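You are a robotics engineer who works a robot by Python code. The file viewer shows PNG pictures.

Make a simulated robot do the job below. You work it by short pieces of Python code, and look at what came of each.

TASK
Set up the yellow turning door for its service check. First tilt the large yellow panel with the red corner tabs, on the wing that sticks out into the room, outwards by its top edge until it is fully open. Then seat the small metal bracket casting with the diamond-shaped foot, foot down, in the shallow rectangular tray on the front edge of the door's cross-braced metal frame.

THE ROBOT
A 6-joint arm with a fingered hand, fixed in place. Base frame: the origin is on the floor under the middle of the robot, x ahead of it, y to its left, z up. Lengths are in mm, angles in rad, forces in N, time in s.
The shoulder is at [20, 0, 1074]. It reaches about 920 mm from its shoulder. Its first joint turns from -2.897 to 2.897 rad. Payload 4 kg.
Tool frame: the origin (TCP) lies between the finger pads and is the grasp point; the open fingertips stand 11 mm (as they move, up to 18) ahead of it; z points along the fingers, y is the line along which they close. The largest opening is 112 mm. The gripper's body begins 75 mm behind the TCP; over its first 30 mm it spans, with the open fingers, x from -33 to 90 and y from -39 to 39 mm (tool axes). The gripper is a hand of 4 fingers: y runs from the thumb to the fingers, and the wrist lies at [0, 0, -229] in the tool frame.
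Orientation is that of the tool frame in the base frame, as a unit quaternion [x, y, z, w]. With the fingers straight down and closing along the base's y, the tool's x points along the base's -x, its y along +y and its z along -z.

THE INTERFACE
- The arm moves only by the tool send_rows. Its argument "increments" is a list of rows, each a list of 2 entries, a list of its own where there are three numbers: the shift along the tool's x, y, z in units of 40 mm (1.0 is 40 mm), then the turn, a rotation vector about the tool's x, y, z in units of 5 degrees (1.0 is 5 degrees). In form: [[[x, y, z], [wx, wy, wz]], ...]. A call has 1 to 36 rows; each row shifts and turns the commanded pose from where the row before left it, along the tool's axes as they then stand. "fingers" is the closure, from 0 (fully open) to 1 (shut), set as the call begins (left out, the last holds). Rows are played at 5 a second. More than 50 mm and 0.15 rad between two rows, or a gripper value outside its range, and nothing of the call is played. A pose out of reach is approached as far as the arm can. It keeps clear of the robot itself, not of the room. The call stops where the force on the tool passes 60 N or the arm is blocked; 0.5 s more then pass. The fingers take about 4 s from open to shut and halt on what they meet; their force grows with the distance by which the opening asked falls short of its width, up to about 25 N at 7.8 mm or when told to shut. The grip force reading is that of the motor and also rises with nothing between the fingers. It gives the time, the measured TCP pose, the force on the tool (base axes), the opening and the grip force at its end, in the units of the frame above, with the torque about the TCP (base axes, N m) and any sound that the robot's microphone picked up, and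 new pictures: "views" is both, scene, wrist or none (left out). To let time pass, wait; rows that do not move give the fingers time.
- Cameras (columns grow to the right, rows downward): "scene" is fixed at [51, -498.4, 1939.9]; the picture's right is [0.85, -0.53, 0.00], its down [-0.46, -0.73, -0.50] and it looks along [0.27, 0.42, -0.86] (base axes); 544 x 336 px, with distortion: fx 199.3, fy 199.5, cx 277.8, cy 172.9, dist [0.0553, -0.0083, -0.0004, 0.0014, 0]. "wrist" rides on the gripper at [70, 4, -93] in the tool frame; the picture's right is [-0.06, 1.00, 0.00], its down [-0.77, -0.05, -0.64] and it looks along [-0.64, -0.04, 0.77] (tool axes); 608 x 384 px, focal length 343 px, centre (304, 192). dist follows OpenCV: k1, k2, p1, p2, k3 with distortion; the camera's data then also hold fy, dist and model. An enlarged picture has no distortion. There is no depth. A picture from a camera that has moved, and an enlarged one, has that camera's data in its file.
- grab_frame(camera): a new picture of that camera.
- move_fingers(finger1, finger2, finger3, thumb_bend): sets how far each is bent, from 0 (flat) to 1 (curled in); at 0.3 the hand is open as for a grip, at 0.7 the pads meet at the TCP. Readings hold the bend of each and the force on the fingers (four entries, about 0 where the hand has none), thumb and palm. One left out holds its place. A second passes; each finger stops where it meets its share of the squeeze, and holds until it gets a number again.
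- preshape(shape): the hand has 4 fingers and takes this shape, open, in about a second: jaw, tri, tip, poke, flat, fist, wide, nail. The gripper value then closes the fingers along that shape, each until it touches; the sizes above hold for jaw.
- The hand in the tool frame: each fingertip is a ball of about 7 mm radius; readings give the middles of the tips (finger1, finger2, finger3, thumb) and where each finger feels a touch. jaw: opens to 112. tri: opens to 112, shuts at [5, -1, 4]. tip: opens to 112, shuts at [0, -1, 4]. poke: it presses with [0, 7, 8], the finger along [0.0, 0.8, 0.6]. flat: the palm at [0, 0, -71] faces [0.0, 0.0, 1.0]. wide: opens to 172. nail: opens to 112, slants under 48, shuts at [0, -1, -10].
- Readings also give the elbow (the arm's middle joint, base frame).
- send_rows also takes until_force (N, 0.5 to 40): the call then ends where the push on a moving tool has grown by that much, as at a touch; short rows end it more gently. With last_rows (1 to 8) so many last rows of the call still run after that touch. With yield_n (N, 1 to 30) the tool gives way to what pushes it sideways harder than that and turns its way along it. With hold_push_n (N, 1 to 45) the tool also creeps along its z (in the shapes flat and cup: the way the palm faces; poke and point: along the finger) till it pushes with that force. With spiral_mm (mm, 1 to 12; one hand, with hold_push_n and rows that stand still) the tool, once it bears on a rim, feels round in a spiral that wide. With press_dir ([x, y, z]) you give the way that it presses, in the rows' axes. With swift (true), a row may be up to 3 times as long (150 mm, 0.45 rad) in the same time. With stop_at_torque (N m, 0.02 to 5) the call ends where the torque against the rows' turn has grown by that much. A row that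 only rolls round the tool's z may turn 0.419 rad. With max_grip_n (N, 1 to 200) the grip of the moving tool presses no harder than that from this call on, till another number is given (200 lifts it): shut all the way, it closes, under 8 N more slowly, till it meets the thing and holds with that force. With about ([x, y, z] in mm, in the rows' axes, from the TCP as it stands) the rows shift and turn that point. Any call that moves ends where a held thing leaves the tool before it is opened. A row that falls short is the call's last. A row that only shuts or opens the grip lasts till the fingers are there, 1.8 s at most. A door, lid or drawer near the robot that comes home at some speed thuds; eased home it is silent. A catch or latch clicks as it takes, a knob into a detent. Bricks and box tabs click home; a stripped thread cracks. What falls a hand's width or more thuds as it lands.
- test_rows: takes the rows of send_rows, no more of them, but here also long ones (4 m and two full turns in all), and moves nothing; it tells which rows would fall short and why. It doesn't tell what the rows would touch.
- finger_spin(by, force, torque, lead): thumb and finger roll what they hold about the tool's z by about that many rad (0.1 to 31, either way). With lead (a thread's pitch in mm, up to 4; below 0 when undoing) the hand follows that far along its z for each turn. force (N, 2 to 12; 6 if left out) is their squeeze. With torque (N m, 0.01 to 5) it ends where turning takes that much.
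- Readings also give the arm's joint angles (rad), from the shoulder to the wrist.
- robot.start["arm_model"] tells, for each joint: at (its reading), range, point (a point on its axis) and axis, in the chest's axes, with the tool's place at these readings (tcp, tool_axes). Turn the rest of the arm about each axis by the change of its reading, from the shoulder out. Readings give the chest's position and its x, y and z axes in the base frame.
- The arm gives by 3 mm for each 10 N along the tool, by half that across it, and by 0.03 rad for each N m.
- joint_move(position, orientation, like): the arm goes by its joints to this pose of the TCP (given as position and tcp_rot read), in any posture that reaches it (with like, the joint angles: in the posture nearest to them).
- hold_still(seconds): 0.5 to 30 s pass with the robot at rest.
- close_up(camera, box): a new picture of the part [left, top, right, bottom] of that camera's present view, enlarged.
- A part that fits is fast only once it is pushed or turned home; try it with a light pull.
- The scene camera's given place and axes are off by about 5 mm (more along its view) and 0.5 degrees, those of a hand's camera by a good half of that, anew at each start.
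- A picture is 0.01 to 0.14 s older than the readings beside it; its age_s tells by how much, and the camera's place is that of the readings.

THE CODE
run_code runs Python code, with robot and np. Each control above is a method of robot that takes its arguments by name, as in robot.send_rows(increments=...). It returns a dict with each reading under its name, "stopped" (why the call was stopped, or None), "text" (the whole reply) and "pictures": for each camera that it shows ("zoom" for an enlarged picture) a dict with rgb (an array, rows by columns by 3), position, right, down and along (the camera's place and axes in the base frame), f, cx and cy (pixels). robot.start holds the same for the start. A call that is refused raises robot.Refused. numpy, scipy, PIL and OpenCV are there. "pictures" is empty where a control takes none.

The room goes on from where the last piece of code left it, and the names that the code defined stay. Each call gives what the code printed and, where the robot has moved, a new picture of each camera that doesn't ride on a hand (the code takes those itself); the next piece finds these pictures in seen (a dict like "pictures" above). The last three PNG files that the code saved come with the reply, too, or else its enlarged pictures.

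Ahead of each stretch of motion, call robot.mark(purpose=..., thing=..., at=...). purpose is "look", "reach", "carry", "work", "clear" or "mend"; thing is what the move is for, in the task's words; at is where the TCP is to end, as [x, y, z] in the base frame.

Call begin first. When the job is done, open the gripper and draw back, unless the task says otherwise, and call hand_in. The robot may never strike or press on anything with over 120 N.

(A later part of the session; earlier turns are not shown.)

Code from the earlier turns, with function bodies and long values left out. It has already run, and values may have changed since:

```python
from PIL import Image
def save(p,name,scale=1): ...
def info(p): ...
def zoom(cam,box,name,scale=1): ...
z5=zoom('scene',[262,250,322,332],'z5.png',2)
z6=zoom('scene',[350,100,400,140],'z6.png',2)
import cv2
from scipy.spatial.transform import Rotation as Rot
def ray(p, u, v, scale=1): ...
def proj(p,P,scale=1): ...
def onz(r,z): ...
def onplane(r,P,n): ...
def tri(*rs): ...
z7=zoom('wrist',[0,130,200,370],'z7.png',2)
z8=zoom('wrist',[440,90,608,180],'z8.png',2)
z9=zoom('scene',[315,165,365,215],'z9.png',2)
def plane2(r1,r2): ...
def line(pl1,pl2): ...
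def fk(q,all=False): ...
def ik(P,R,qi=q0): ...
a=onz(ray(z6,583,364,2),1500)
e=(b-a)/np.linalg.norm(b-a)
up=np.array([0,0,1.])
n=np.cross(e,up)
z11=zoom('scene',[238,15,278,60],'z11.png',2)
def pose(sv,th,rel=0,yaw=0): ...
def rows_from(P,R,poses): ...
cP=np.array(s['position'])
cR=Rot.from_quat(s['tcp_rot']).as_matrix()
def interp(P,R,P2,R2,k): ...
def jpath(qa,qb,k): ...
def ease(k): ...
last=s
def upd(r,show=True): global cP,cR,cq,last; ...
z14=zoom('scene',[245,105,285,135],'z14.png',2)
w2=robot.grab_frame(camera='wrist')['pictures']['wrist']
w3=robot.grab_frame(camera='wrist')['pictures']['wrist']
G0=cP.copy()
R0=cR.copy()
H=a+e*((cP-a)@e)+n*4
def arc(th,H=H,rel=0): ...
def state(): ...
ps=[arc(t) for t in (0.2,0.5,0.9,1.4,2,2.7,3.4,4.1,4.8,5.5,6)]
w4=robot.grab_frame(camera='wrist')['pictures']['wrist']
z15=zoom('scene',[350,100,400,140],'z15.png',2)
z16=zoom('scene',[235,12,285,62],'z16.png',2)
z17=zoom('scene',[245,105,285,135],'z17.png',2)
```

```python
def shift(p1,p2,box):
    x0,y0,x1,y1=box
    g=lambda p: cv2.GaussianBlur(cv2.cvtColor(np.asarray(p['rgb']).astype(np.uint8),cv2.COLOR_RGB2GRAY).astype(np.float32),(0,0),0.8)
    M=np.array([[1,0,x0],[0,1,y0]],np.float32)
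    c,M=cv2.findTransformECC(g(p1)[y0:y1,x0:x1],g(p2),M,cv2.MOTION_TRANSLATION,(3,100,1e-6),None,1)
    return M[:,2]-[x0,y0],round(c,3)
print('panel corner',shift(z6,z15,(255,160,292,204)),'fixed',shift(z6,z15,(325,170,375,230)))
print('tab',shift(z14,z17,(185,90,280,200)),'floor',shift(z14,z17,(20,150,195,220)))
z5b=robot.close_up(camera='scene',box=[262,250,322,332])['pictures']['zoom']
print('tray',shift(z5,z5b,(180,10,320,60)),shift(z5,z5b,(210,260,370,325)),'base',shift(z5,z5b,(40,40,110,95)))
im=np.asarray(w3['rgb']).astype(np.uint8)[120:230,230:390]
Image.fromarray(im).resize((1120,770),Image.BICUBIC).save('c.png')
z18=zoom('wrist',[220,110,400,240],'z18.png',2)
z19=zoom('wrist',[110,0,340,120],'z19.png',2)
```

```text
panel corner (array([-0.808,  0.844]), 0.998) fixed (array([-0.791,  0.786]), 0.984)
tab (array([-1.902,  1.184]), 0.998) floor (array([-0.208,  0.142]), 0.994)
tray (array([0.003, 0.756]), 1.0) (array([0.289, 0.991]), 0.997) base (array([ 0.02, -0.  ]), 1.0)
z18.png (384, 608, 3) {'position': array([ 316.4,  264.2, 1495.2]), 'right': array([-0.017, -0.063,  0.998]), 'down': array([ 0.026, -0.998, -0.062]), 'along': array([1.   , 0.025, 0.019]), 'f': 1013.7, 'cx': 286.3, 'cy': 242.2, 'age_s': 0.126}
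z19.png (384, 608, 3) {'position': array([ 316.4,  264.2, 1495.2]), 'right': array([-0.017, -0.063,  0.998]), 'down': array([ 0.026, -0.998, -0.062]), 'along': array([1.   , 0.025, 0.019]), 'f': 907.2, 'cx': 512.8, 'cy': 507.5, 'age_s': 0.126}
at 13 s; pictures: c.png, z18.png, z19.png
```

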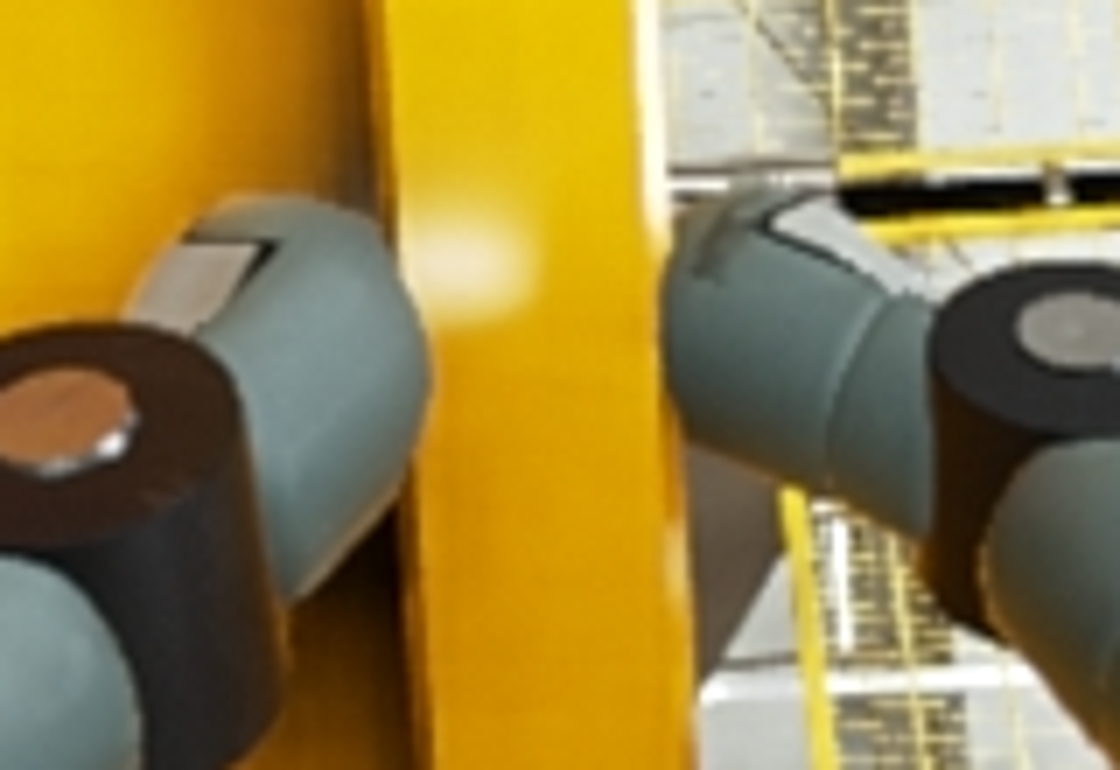

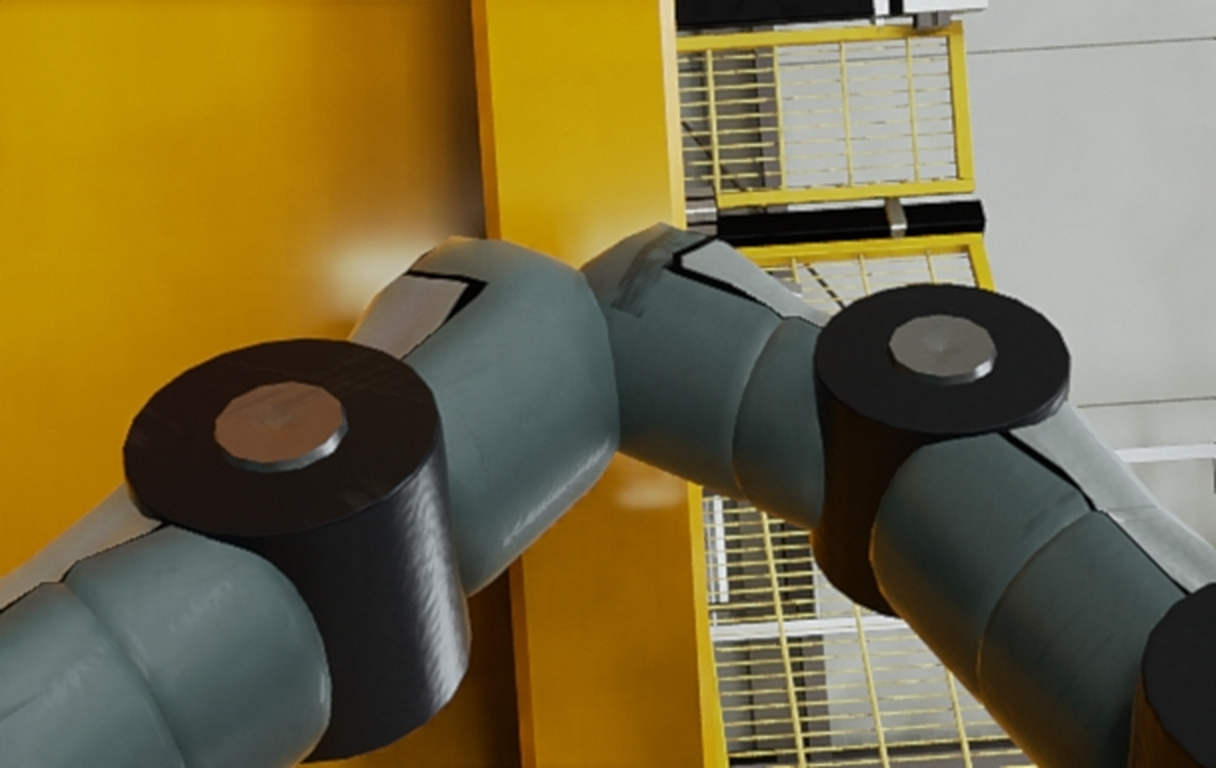

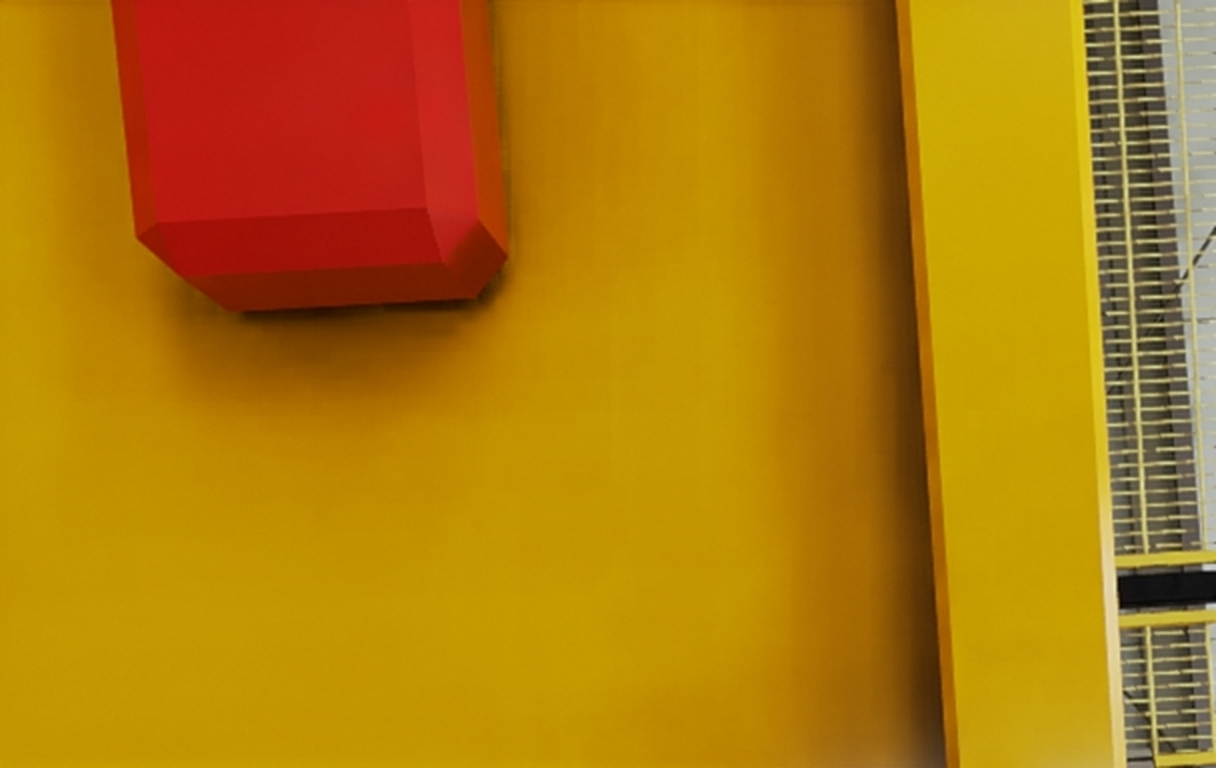

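```python
def loc(P): return np.array([(P-a)@e,(P-a)@n,P[2]])
# tab corner (front face, top, inner end) : z19 (428,207) ; scene z11 (519,484) (before 1.1 mm shift)
sh=lambda r:(r[0]-1.1*n,r[1])
for uw,us in (((428,207),(519,485)),((440,260),(538,489)),((506,258),(534,469)),((186,277),(540,562))):
    P,er=tri(ray(z19,*uw,2),sh(ray(z11,*us,2))); print(loc(P),er)
# rail top-front edge, lower-front edge
L1=line(plane2(ray(z19,1078,5,2),ray(z19,1118,760,2)),plane2(ray(z16,318,190,2),ray(z16,990,660,2)))
L2=line(plane2(ray(z19,902,5,2),ray(z19,952,760,2)),plane2(ray(z16,324,238,2),ray(z15,553,413,2)))
for L in (L1,L2): print(loc(onplane(L,a+570*e,e)),L[1]@n,L[1][2])
print([loc(G0+R0@np.array(t)) for t in ([0.1,11.9,4],[-.2,-9.1,3.2],[-5.6,-27.4,11.9])])
z20=zoom('scene',[241,20,257,34],'z20.png',2)
z21=zoom('scene',[370,115,388,130],'z21.png',2)
```

```text
[ 625.478    2.944 1450.195] [5.8, 5.8]
[ 622.757    7.424 1449.197] [6.2, 6.2]
[ 622.13     6.038 1455.094] [6.0, 6.0]
[ 623.255    7.459 1428.494] [6.0, 6.0]
[ 570.      -7.86  1505.834] -0.00781374963062613 0.002156097870197768
[ 570.      -8.979 1493.485] -0.001586129554336459 -0.002441682860510015
[array([ 573.667,   -0.183, 1511.994]), array([ 573.119,   -0.813, 1490.994]), array([ 573.847,    9.279, 1472.627])]
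z20.png (333, 544, 3) {'position': array([  51. , -498.4, 1939.9]), 'right': array([ 0.847, -0.532,  0.   ]), 'down': array([-0.46 , -0.733, -0.502]), 'along': array([ 0.267,  0.425, -0.865]), 'f': 3184.3, 'cx': 722.5, 'cy': 2433.2, 'age_s': 0.102}
z21.png (333, 544, 3) {'position': array([  51. , -498.4, 1939.9]), 'right': array([ 0.847, -0.532,  0.   ]), 'down': array([-0.46 , -0.733, -0.502]), 'along': array([ 0.267,  0.425, -0.865]), 'f': 3184.3, 'cx': -1314.7, 'cy': 956.1, 'age_s': 0.102}
at 13 s; pictures: z20.png, z21.png
```

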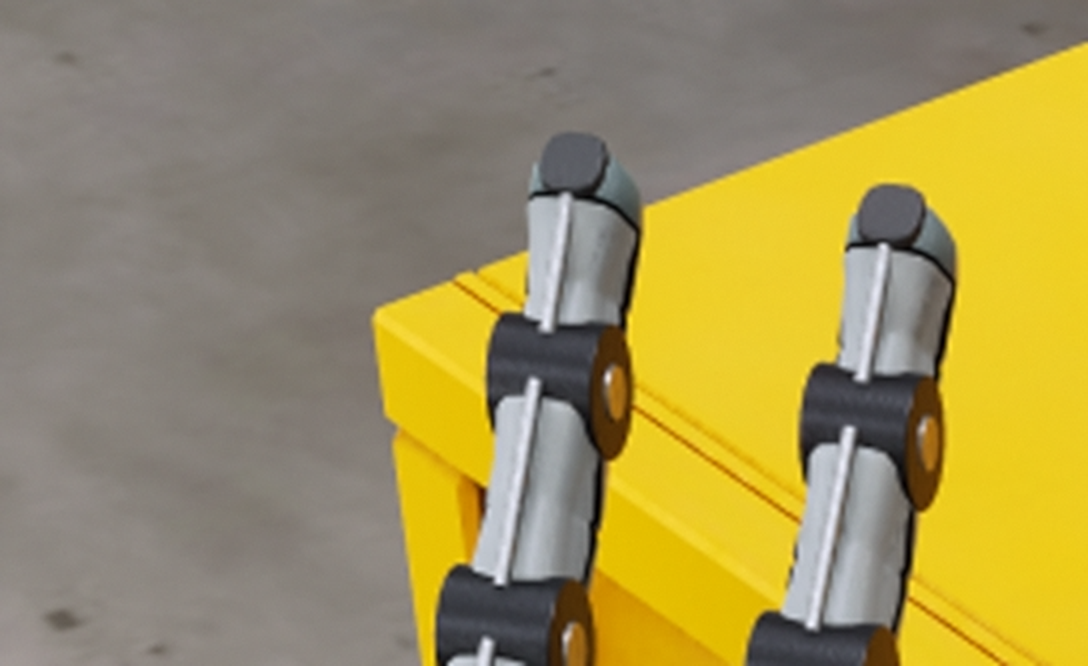

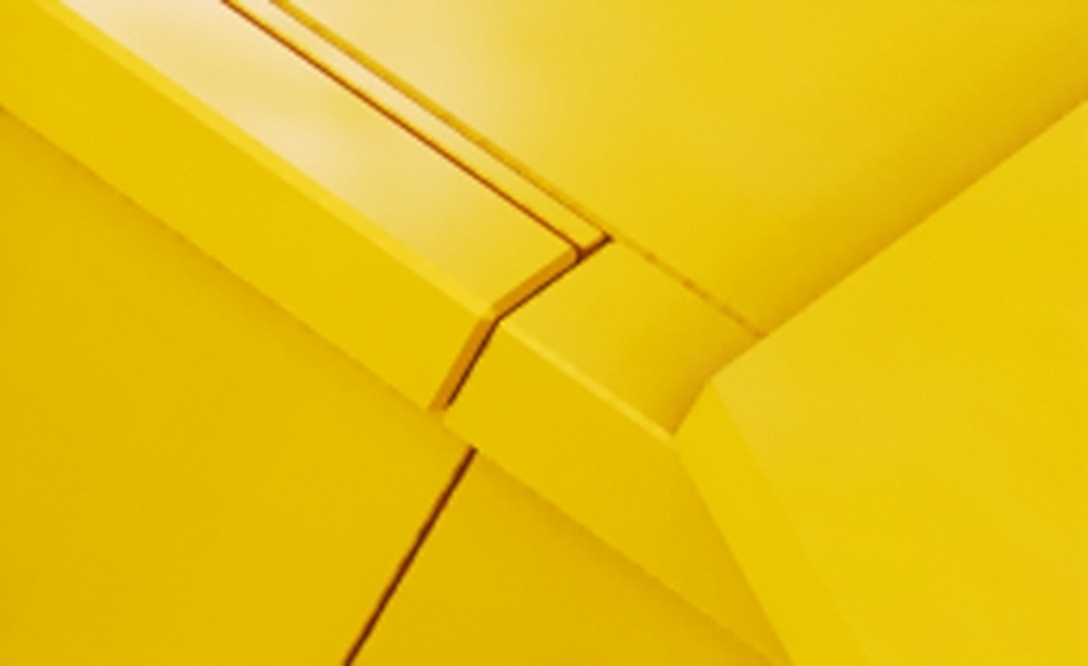

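```python
def W(sv,nn,z): P=a+e*sv+n*nn;P[2]=z;return P
def ori(pitch,yaw=0): return Rot.from_rotvec(e*np.radians(pitch)).as_matrix()@Rot.from_rotvec(up*np.radians(yaw)).as_matrix()@np.c_[e,up,n]
R2=ori(15);print(R2[:,2])
P2=W(140,-38,1503)
rv=Rot.from_matrix(cR.T@R2).as_rotvec()
ps=[];q=cq
for t in ease(17):
    P=cP+(P2-cP)*t-n*16*np.sin(np.pi*t);R=cR@Rot.from_rotvec(rv*t).as_matrix();ps.append((P,R));q,err=ik(P,R,q);print(loc(P).round(),q.round(2),round(err,1))
rows=rows_from(cP,cR,ps)
t_=robot.test_rows(increments=rows)['text'];print(t_)
assert t_.startswith('every')
robot.mark(purpose='mend',thing='top edge of the large yellow panel',at=W(140,0,1501).round().tolist())
upd(robot.preshape(shape='jaw'),False)
upd(robot.send_rows(increments=rows,fingers=0.78))
w5=robot.grab_frame(camera='wrist')['pictures']['wrist']; save(w5,'w5.png',2); print(info(w5))
```

```text
[ 0.96   0.11  -0.259]
[ 560.  -31. 1498.] [-0.34 -0.19  0.    1.8  -0.37 -0.09 -0.04] 0.0
[ 543.  -33. 1498.] [-0.29 -0.21  0.    1.81 -0.4  -0.07 -0.04] 0.0
[ 517.  -36. 1499.] [-0.2  -0.24  0.    1.82 -0.45 -0.03 -0.02] 0.0
[ 488.  -40. 1499.] [-0.09 -0.26  0.    1.82 -0.51  0.01 -0.  ] 0.0
[ 458.  -43. 1499.] [ 0.03 -0.28  0.    1.82 -0.59  0.05  0.01] 0.0
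[ 429.  -46. 1500.] [ 0.16 -0.28  0.    1.8  -0.68  0.09  0.04] 0.0
[ 399.  -48. 1500.] [ 0.29 -0.28  0.    1.78 -0.77  0.12  0.06] 0.0
[ 369.  -49. 1500.] [ 0.41 -0.27  0.    1.75 -0.86  0.15  0.08] 0.0
[ 340.  -50. 1501.] [ 0.52 -0.25  0.    1.71 -0.93  0.18  0.1 ] 0.0
[ 310.  -50. 1501.] [ 0.61 -0.23  0.    1.67 -0.99  0.2   0.12] 0.0
[ 281.  -49. 1501.] [ 0.69 -0.19  0.    1.62 -1.03  0.23  0.13] 0.0
[ 251.  -47. 1502.] [ 0.75 -0.16  0.    1.57 -1.06  0.26  0.15] 0.0
[ 222.  -45. 1502.] [ 0.8  -0.12  0.    1.51 -1.07  0.29  0.17] 0.0
[ 192.  -43. 1502.] [ 0.84 -0.07  0.    1.44 -1.08  0.32  0.19] 0.0
[ 166.  -41. 1503.] [ 0.87 -0.03  0.    1.38 -1.08  0.35  0.21] 0.0
[ 149.  -39. 1503.] [ 0.89  0.    0.    1.33 -1.08  0.37  0.22] 0.0
[ 140.  -38. 1503.] [ 0.9   0.02  0.    1.31 -1.08  0.39  0.23] 0.0
every row is in reach
fingertips at the last pose, as now bent (base frame): [[483.0, -135.0, 1584.0], [477.0, -154.0, 1509.0], [488.0, -172.0, 1584.0], [471.0, -155.0, 1498.0]]
clock: 18.2
position: [469.1, -155.8, 1502.5]
tcp_rot: [0.527, 0.592, 0.456, 0.405]
wrist_force: [0.2, 0.2, -0.1]
moment: [-0.01, 0.01, 0.04]
width: 24.6
grip_force: 0.0
shape: jaw
bend: [0.61, 0.61, 0.62, 0.62]
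finger forces: [0.0, 0.1, 0.0, 0.1, 0.0, 0.0]
fingertips: [[19.6, 18.5, 3.7], [0.5, 18.6, 4.0], [-18.5, 19.8, 3.7], [0.0, -20.9, 3.3]]
joint angles: [0.906, 0.01, 0.0, 1.316, -1.094, 0.379, 0.223]
elbow: [47.6, -32.1, 1461.4]
joints allow a turn about the tool's z of: [2.793, -3.142]
chest position: [-0.6, 0.6, 1074.5]
chest axes: [[1.0, 0.0, 0.0], [0.0, 1.0, 0.0], [0.0, 0.0, 1.0]]
{'position': array([ 374.9,  -95.4, 1528.7]), 'right': array([ 0.26 , -0.033,  0.965]), 'down': array([-0.539, -0.834,  0.117]), 'along': array([ 0.801, -0.551, -0.235]), 'f': 343.2, 'cx': 304.0, 'cy': 192.0, 'age_s': 0.127}
at 18 s; pictures: scene, w5.png
```

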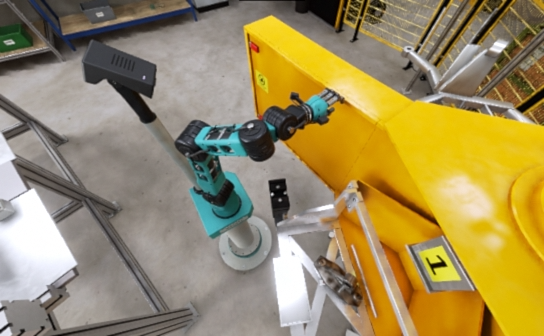

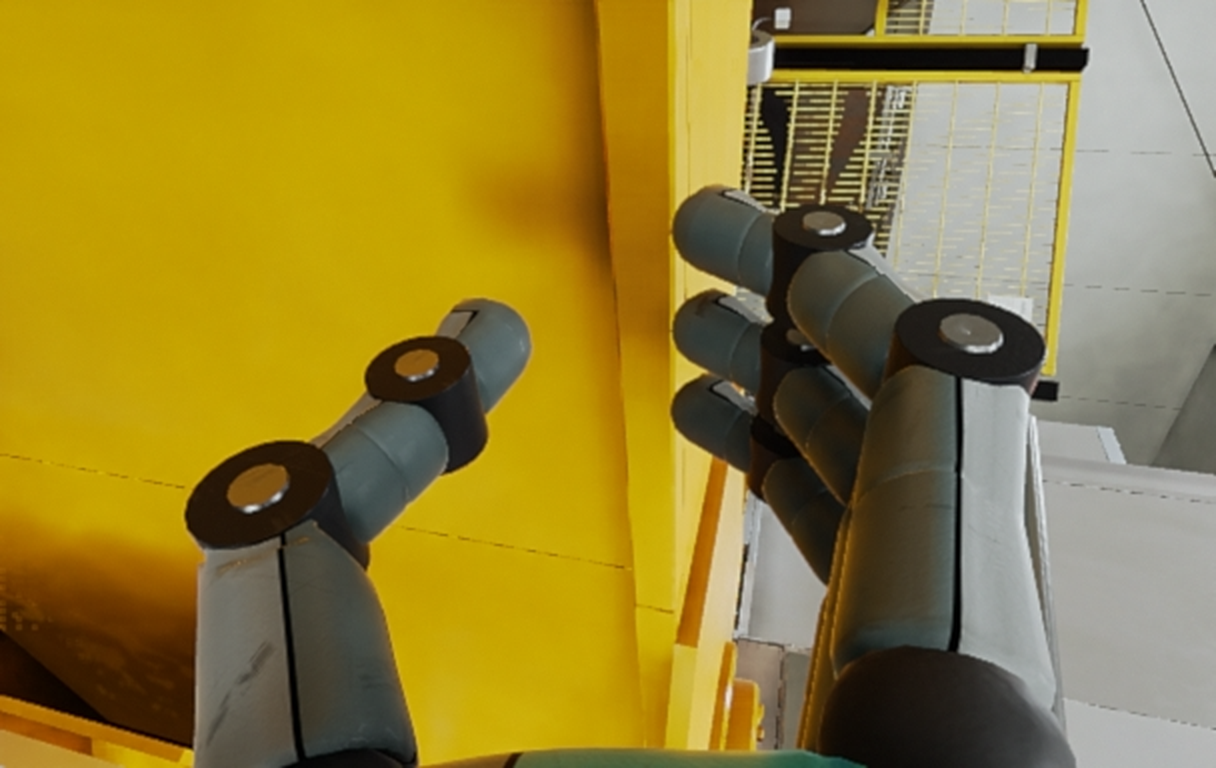

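```python
z22=zoom('wrist',[285,265,375,325],'z22.png',2)
for nn in (-8,-5,-2):
    print(nn,[loc(onplane(ray(w5,*uv,2),a+nn*n,n)).round(1) for uv in [(671,5),(673,400),(674,611),(595,5),(623,400),(636,605)]])
```

```text
z22.png (384, 608, 3) {'position': array([ 374.9,  -95.4, 1528.7]), 'right': array([ 0.26 , -0.033,  0.965]), 'down': array([-0.539, -0.834,  0.117]), 'along': array([ 0.801, -0.551, -0.235]), 'f': 2196.4, 'cx': 137.6, 'cy': -467.2, 'age_s': 0.127}
-8 [array([ 187.5,   -8. , 1505.8]), array([ 104.8,   -8. , 1505.9]), array([  15.8,   -8. , 1506. ]), array([ 187.7,   -8. , 1493.3]), array([ 102.8,   -8. , 1493.7]), array([  15. ,   -8. , 1493.6])]
-5 [array([ 186.9,   -5. , 1505.2]), array([ 102.1,   -5. , 1505.3]), array([  10.9,   -5. , 1505.5]), array([ 187.1,   -5. , 1492.4]), array([ 100.1,   -5. , 1492.8]), array([  10. ,   -5. , 1492.7])]
-2 [array([ 186.3,   -2. , 1504.6]), array([  99.4,   -2. , 1504.8]), array([   6. ,   -2. , 1504.9]), array([ 186.5,   -2. , 1491.5]), array([  97.3,   -2. , 1492. ]), array([   5.1,   -2. , 1491.9])]
at 18 s; pictures: z22.png
```

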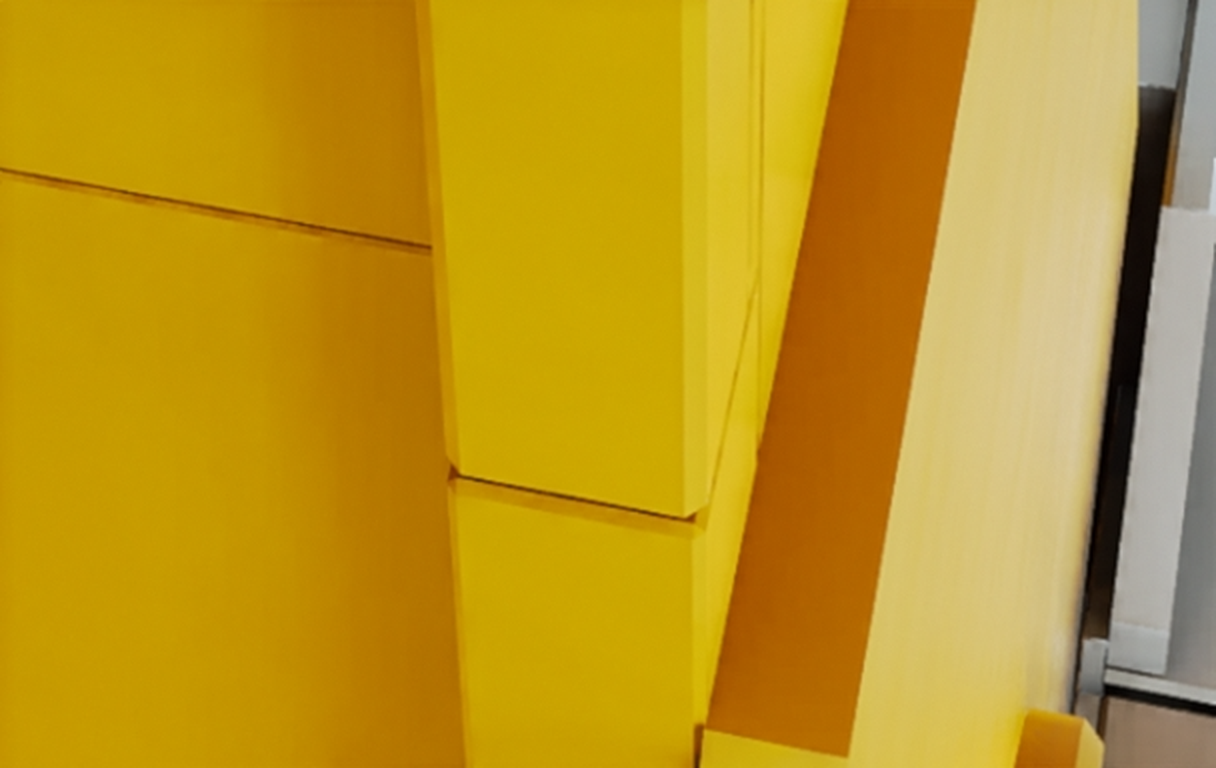

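```python
S2=line(plane2(ray(z7,277,317,2),ray(z7,2,731,2)),plane2(ray(z22,430,249,2),ray(w5,0,454,2)))
print(loc(onz(S2,1450)),loc(onz(S2,1200)))
for sv0 in (loc(onz(S2,1450))[0],10):
  for uv in [(458,476),(688,517),(430,249),(2,170),(754,288)]:
    print(uv,loc(onplane(ray(z22,*uv,2),a+sv0*e,e)))
```

```text
[  -5.042   18.375 1450.   ] [  -7.295   19.068 1200.   ]
(458, 476) [  -5.042    4.345 1490.37 ]
(688, 517) [  -5.042    4.611 1503.257]
(430, 249) [  -5.042   18.492 1485.442]
(2, 170) [  -5.042   18.472 1459.262]
(754, 288) [  -5.042   19.878 1504.215]
(458, 476) [  10.      -4.831 1493.034]
(688, 517) [  10.      -4.583 1505.026]
(430, 249) [  10.       8.333 1488.449]
(2, 170) [  10.       8.314 1464.089]
(754, 288) [  10.       9.623 1505.917]
at 18 s; pictures: none, as the robot has not moved
```

```python
ps=[(W(140,nn,z),R2) for nn,z in [(-32,1501.8),(-24,1501),(-16,1500.5),(-10,1500.5),(-5,1500.5)]+[(x,1500.5) for x in np.arange(-2,19,2.0)]]
upd(robot.send_rows(increments=rows_from(cP,cR,ps),until_force=3))
print(loc(cP),[loc(cP+cR@np.array(t)) for t in last['fingertips']])
w6=robot.grab_frame(camera='wrist')['pictures']['wrist']; save(w6,'w6.png',2); print(info(w6))
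z23=zoom('wrist',[200,80,420,250],'z23.png',2)
```

```text
clock: 21.2
position: [512.0, -150.7, 1502.3]
tcp_rot: [0.533, 0.59, 0.453, 0.404]
wrist_force: [-1.1, -0.8, -0.3]
moment: [0.01, 0.01, -0.05]
width: 24.8
grip_force: 0.1
shape: jaw
bend: [0.61, 0.61, 0.62, 0.61]
finger forces: [0.0, 0.1, 0.1, 0.1, 0.8, 0.1]
fingertips: [[19.6, 18.5, 3.7], [0.5, 18.6, 4.0], [-18.5, 19.8, 3.7], [0.0, -20.9, 3.3]]
touch: [-, -, -, [4.4, -23.0, 11.9]]
joint angles: [0.766, 0.075, 0.0, 1.243, -0.948, 0.421, 0.216]
elbow: [69.4, -46.7, 1459.5]
joints allow a turn about the tool's z of: [2.793, -3.142]
chest position: [-0.6, 0.6, 1074.5]
chest axes: [[1.0, 0.0, 0.0], [0.0, 1.0, 0.0], [0.0, 0.0, 1.0]]
stopped in row 10: the force on the tool changed by as much as was asked; the commanded pose now lies on the row's line, as far along as the tool got
[ 140.835    2.286 1502.3  ] [array([ 160.266,   10.88 , 1519.291]), array([ 141.164,   11.051, 1519.19 ]), array([ 122.157,   10.933, 1520.31 ]), array([ 140.983,   -0.039, 1481.27 ])]
{'position': array([ 418.7,  -90. , 1530.3]), 'right': array([ 0.266, -0.039,  0.963]), 'down': array([-0.547, -0.829,  0.118]), 'along': array([ 0.794, -0.558, -0.242]), 'f': 343.2, 'cx': 304.0, 'cy': 192.0, 'age_s': 0.125}
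z23.png (384, 608, 3) {'position': array([ 418.7,  -90. , 1530.3]), 'right': array([ 0.266, -0.039,  0.963]), 'down': array([-0.547, -0.829,  0.118]), 'along': array([ 0.794, -0.558, -0.242]), 'f': 775.2, 'cx': 290.4, 'cy': 253.0, 'age_s': 0.125}
at 21 s; pictures: scene, w6.png, z23.png
```

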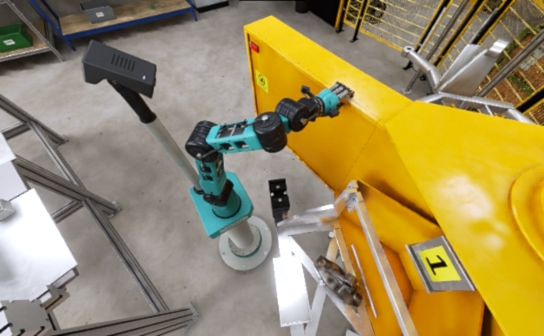

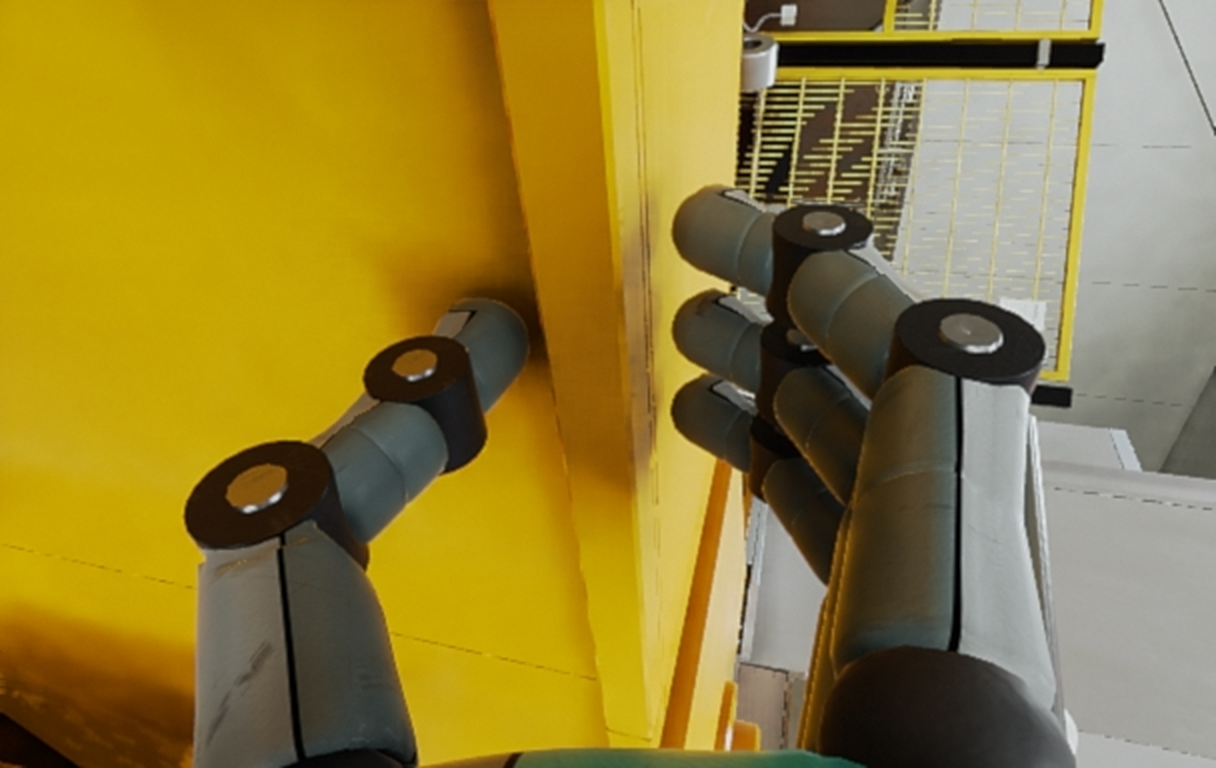

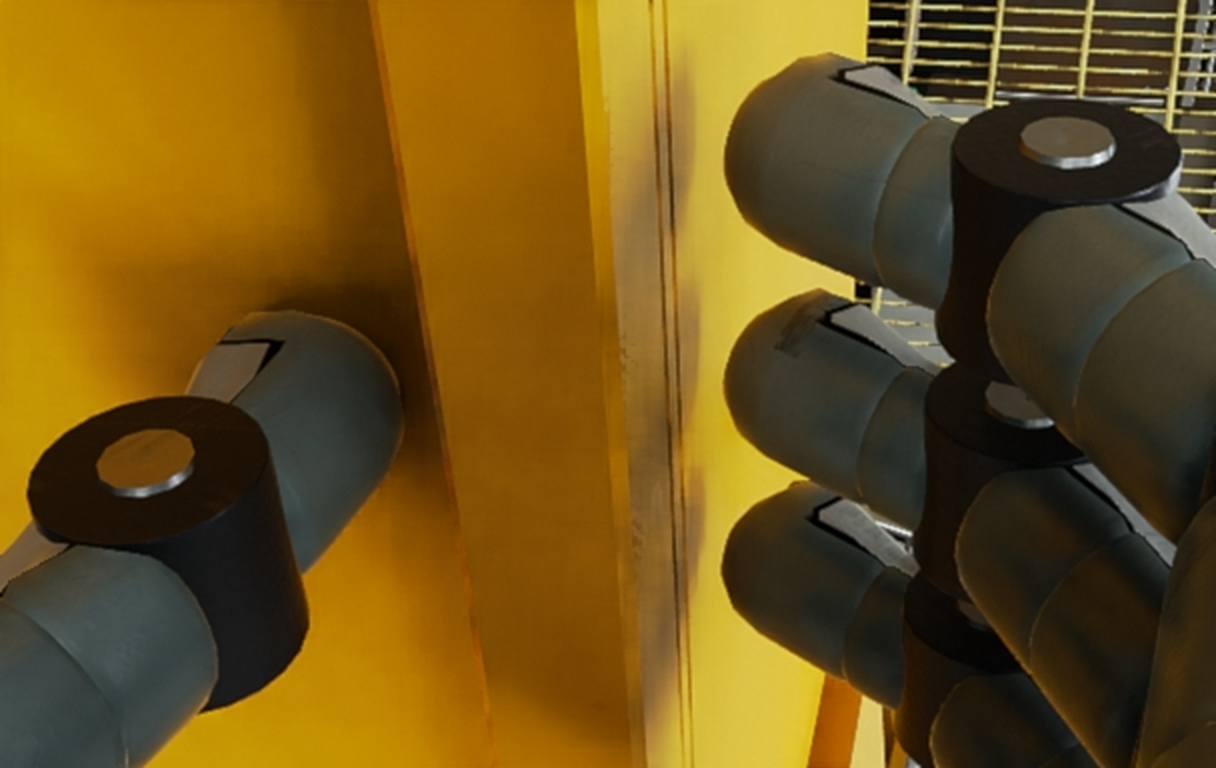

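```python
ps=[(cP-n*0.8-up*1.1,cR)]+[(cP-n*1.5-up*2.2,cR)]*6
upd(robot.send_rows(increments=rows_from(cP,cR,ps),fingers=1.0))
print(loc(cP),[loc(cP+cR@np.array(t)) for t in last['fingertips']])
z24=zoom('wrist',[200,80,420,250],'z24.png',2)
```

```text
clock: 23.0
position: [509.2, -150.4, 1498.4]
tcp_rot: [0.531, 0.592, 0.452, 0.405]
wrist_force: [-6.9, -1.2, 0.4]
mean force: [-5.01, -0.2, 0.65]
moment: [-0.01, 0.08, 0.02]
width: 9.9
grip_force: 24.9
shape: jaw
bend: [0.63, 0.63, 0.63, 0.69]
finger forces: [5.8, 7.0, 6.3, 0.0, 27.3, 0.0]
fingertips: [[18.5, 15.5, 4.2], [0.0, 16.0, 4.9], [-18.2, 15.5, 3.5], [0.0, -9.6, 3.2]]
touch: [[18.9, 12.2, 5.1], [0.1, 12.3, 6.1], [-19.4, 11.5, 6.0], [0.9, -6.9, 5.9]]
joint angles: [0.771, 0.066, 0.0, 1.265, -0.948, 0.414, 0.199]
elbow: [65.2, -45.2, 1460.5]
joints allow a turn about the tool's z of: [2.793, -3.142]
chest position: [-0.9, 0.6, 1074.5]
chest axes: [[1.0, 0.0, 0.0003], [0.0, 1.0, 0.0], [-0.0003, 0.0, 1.0]]
[ 141.451   -0.462 1498.4  ] [array([ 159.904,    7.769, 1512.251]), array([ 141.401,    8.487, 1512.54 ]), array([ 123.208,    6.917, 1512.418]), array([ 141.453,    0.092, 1488.296])]
z24.png (384, 608, 3) {'position': array([ 416.5,  -89.5, 1527.9]), 'right': array([ 0.269, -0.035,  0.963]), 'down': array([-0.546, -0.829,  0.122]), 'along': array([ 0.794, -0.558, -0.242]), 'f': 775.2, 'cx': 290.4, 'cy': 253.0, 'age_s': 0.115}
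at 23 s; pictures: scene, z24.png
```

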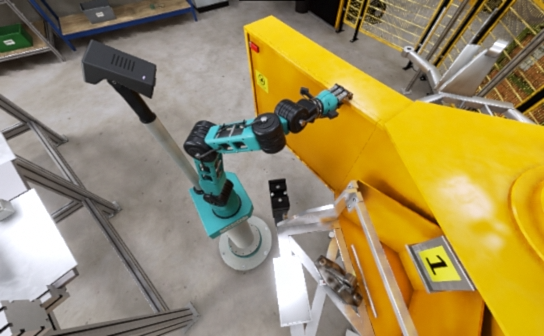

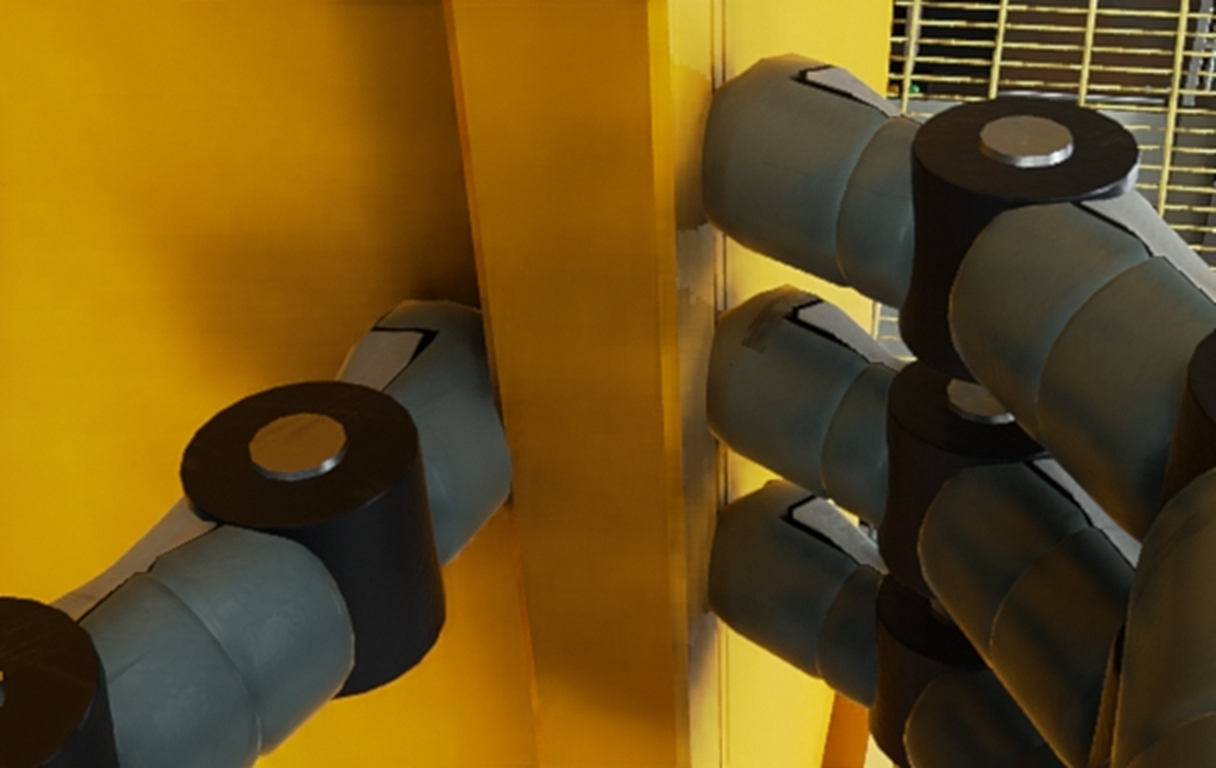

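```python
G0=cP.copy();R0=cR.copy();H=W(loc(cP)[0],4,1008)
ref=robot.close_up(camera='scene',box=[350,100,400,140])['pictures']['zoom']
def seam():
    p=robot.close_up(camera='scene',box=[350,100,400,140])['pictures']['zoom']
    try: return shift(ref,p,(240,150,280,205)),shift(ref,p,(325,170,375,230)),p
    except Exception as ex: return None,None,p
def step(d,**k):
    r=upd(robot.send_rows(increments=[[(cR.T@d/40).tolist(),[0,0,0]]],**k),False)
    F=np.array(r['wrist_force']);sm=seam()
    print(loc(cP).round(1),'F n %.1f z %.1f'%(F@n,F[2]),r['finger forces'],r['width'],'tips',[round(loc(cP+cR@np.array(t))[1],1) for t in r['fingertips']],sm[:2],r['stopped'],r.get('sound'))
    return F,sm
robot.mark(purpose='work',thing='large yellow panel',at=arc(12)[0].round().tolist())
for i in range(2): F,sm=step(-n*2.5-up*0.7)
save(sm[2],'seam.png',2)
z25=zoom('wrist',[200,80,420,250],'z25.png',2)
```

```text
[ 141.5   -0.7 1498.2] F n -0.2 z 4.3 [7.7, 8.8, 8.3, 0.0, 26.6, 0.0] 10.4 tips [np.float64(7.5), np.float64(8.2), np.float64(6.6), np.float64(0.3)] ((array([-0.007,  0.003]), 1.0), (array([0.021, 0.   ]), 0.999)) None None
[ 141.4   -0.8 1498.1] F n 3.3 z 4.1 [8.0, 9.0, 8.3, 0.0, 24.7, 0.1] 10.4 tips [np.float64(7.4), np.float64(8.1), np.float64(6.5), np.float64(0.2)] ((array([-0.772,  0.142]), 0.998), (array([ 0.005, -0.027]), 0.999)) None None
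z25.png (384, 608, 3) {'position': array([ 414.9,  -90. , 1526.1]), 'right': array([ 0.262, -0.035,  0.965]), 'down': array([-0.547, -0.829,  0.119]), 'along': array([ 0.795, -0.559, -0.236]), 'f': 775.2, 'cx': 290.4, 'cy': 253.0, 'age_s': 0.132}
at 24 s; pictures: scene, seam.png, z25.png
```

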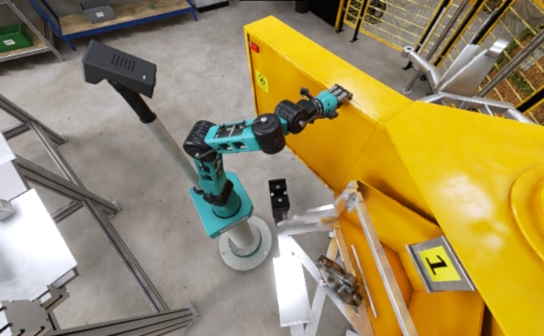

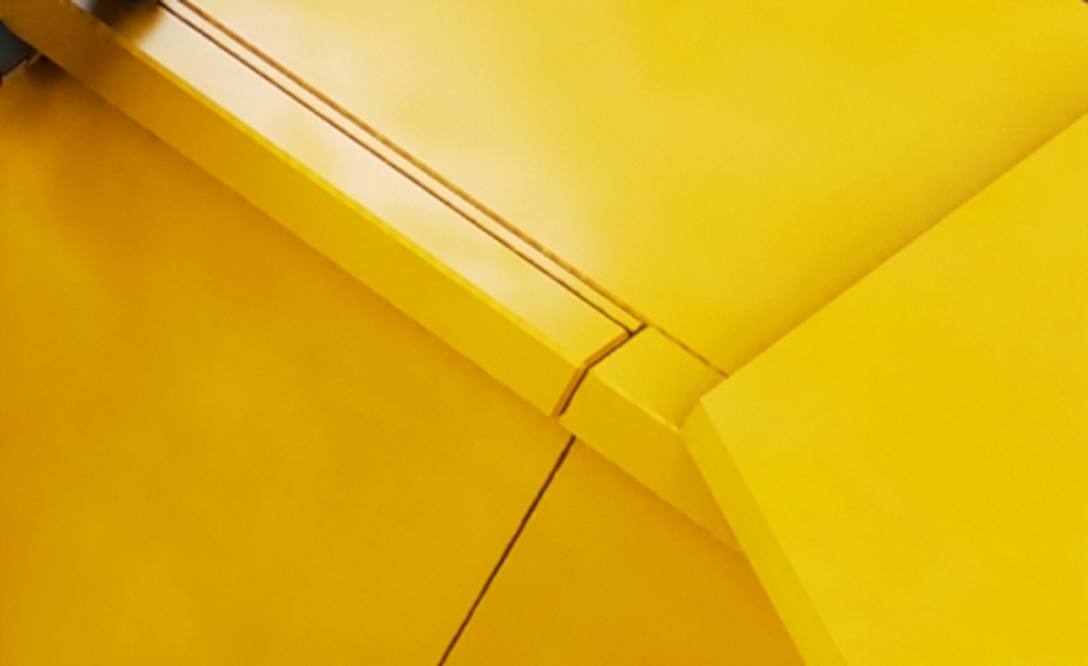

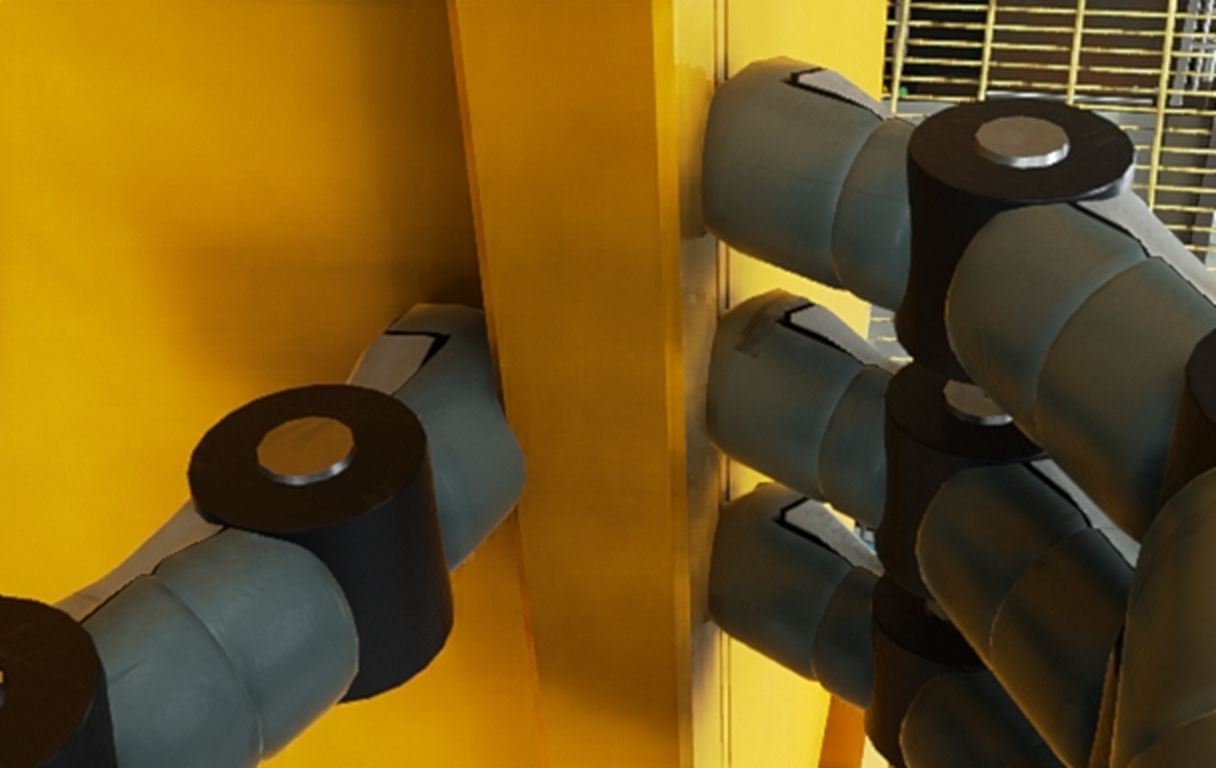

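```python
F,sm=step(-n*4-up*1.0)
save(sm[2],'seam.png',2)
z25=zoom('wrist',[200,80,420,250],'z25.png',2)
```

```text
[ 141.3   -1.7 1498.2] F n 14.5 z 7.2 [8.7, 9.6, 8.6, 0.0, 20.2, 0.1] 10.4 tips [np.float64(6.1), np.float64(7.0), np.float64(6.8), np.float64(-0.7)] ((array([-1.53 ,  0.961]), 0.997), (array([-0.019, -0.024]), 0.998)) None None
z25.png (384, 608, 3) {'position': array([ 414.1,  -90.7, 1524.9]), 'right': array([ 0.257, -0.036,  0.966]), 'down': array([-0.546, -0.83 ,  0.115]), 'along': array([ 0.797, -0.557, -0.233]), 'f': 775.2, 'cx': 290.4, 'cy': 253.0, 'age_s': 0.116}
at 25 s; pictures: scene, seam.png, z25.png
```

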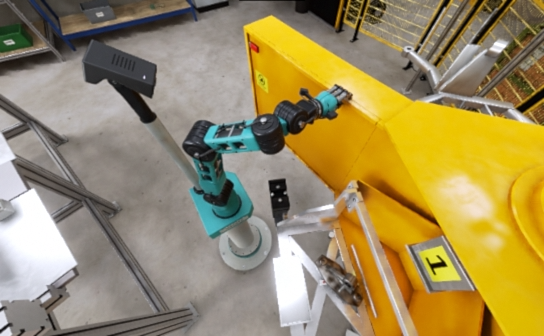

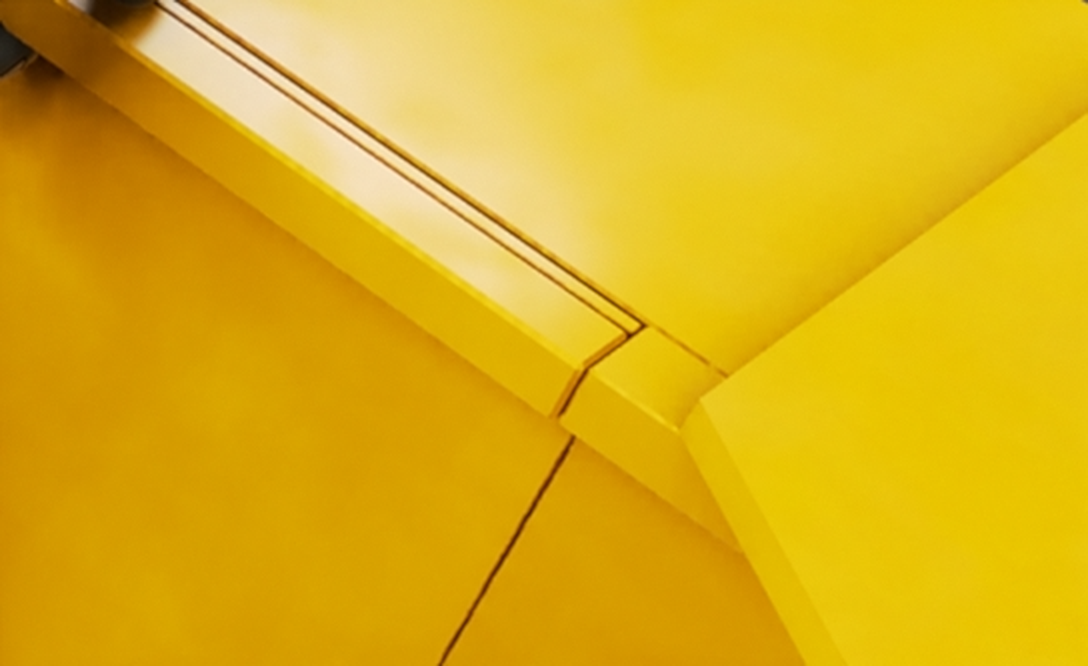

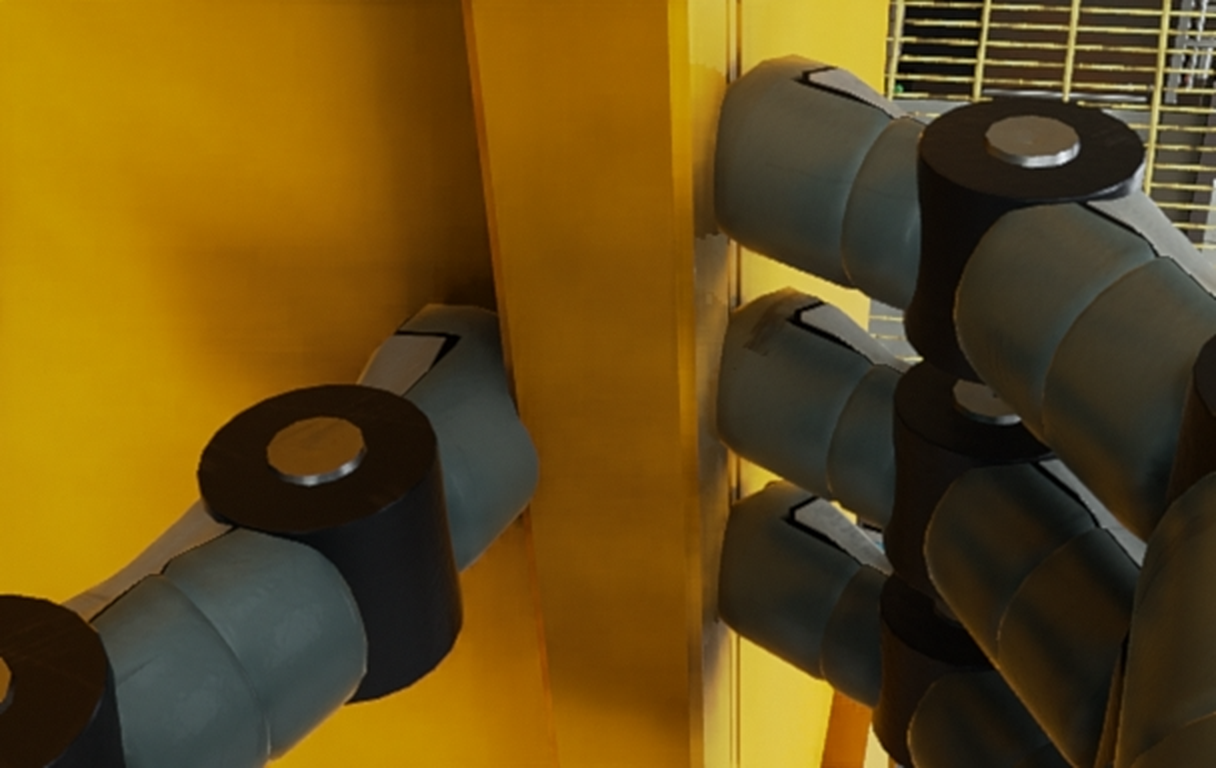

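```python
F,sm=step(-n*3.5-up*1.5)
print(last['text'])
save(sm[2],'seam.png',2)
z25=zoom('wrist',[200,80,420,250],'z25.png',2)
```

```text
[ 141.3   -3.2 1497.1] F n 19.3 z 7.7 [9.2, 9.3, 9.0, 0.1, 19.0, 0.1] 9.6 tips [np.float64(6.6), np.float64(6.1), np.float64(6.4), np.float64(-2.7)] ((array([-1.983,  1.488]), 0.996), (array([0.007, 0.001]), 0.998)) None None
clock: 25.3
position: [506.5, -150.9, 1497.1]
tcp_rot: [0.528, 0.589, 0.455, 0.408]
wrist_force: [19.5, -0.3, 7.7]
moment: [-0.01, -0.14, -0.06]
width: 9.6
grip_force: 25.5
shape: jaw
bend: [0.62, 0.62, 0.62, 0.71]
finger forces: [9.2, 9.3, 9.0, 0.1, 19.0, 0.1]
fingertips: [[19.0, 17.5, 5.5], [0.1, 18.2, 4.9], [-18.8, 18.2, 5.3], [-0.2, -6.3, 2.2]]
touch: [[19.7, 14.0, 6.4], [-0.5, 13.8, 6.2], [-18.7, 14.8, 5.5], [-0.6, -1.6, 1.4]]
joint angles: [0.784, 0.051, 0.0, 1.302, -0.949, 0.387, 0.182]
elbow: [58.0, -42.1, 1460.3]
joints allow a turn about the tool's z of: [2.793, -3.142]
chest position: [0.7, -0.6, 1074.6]
chest axes: [[1.0, 0.0, -0.0006], [0.0, 1.0, -0.0001], [0.0006, 0.0001, 1.0]]
z25.png (384, 608, 3) {'position': array([ 411.3,  -91.1, 1523.9]), 'right': array([ 0.257, -0.035,  0.966]), 'down': array([-0.547, -0.829,  0.115]), 'along': array([ 0.797, -0.558, -0.232]), 'f': 775.2, 'cx': 290.4, 'cy': 253.0, 'age_s': 0.116}
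at 25 s; pictures: scene, seam.png, z25.png
```

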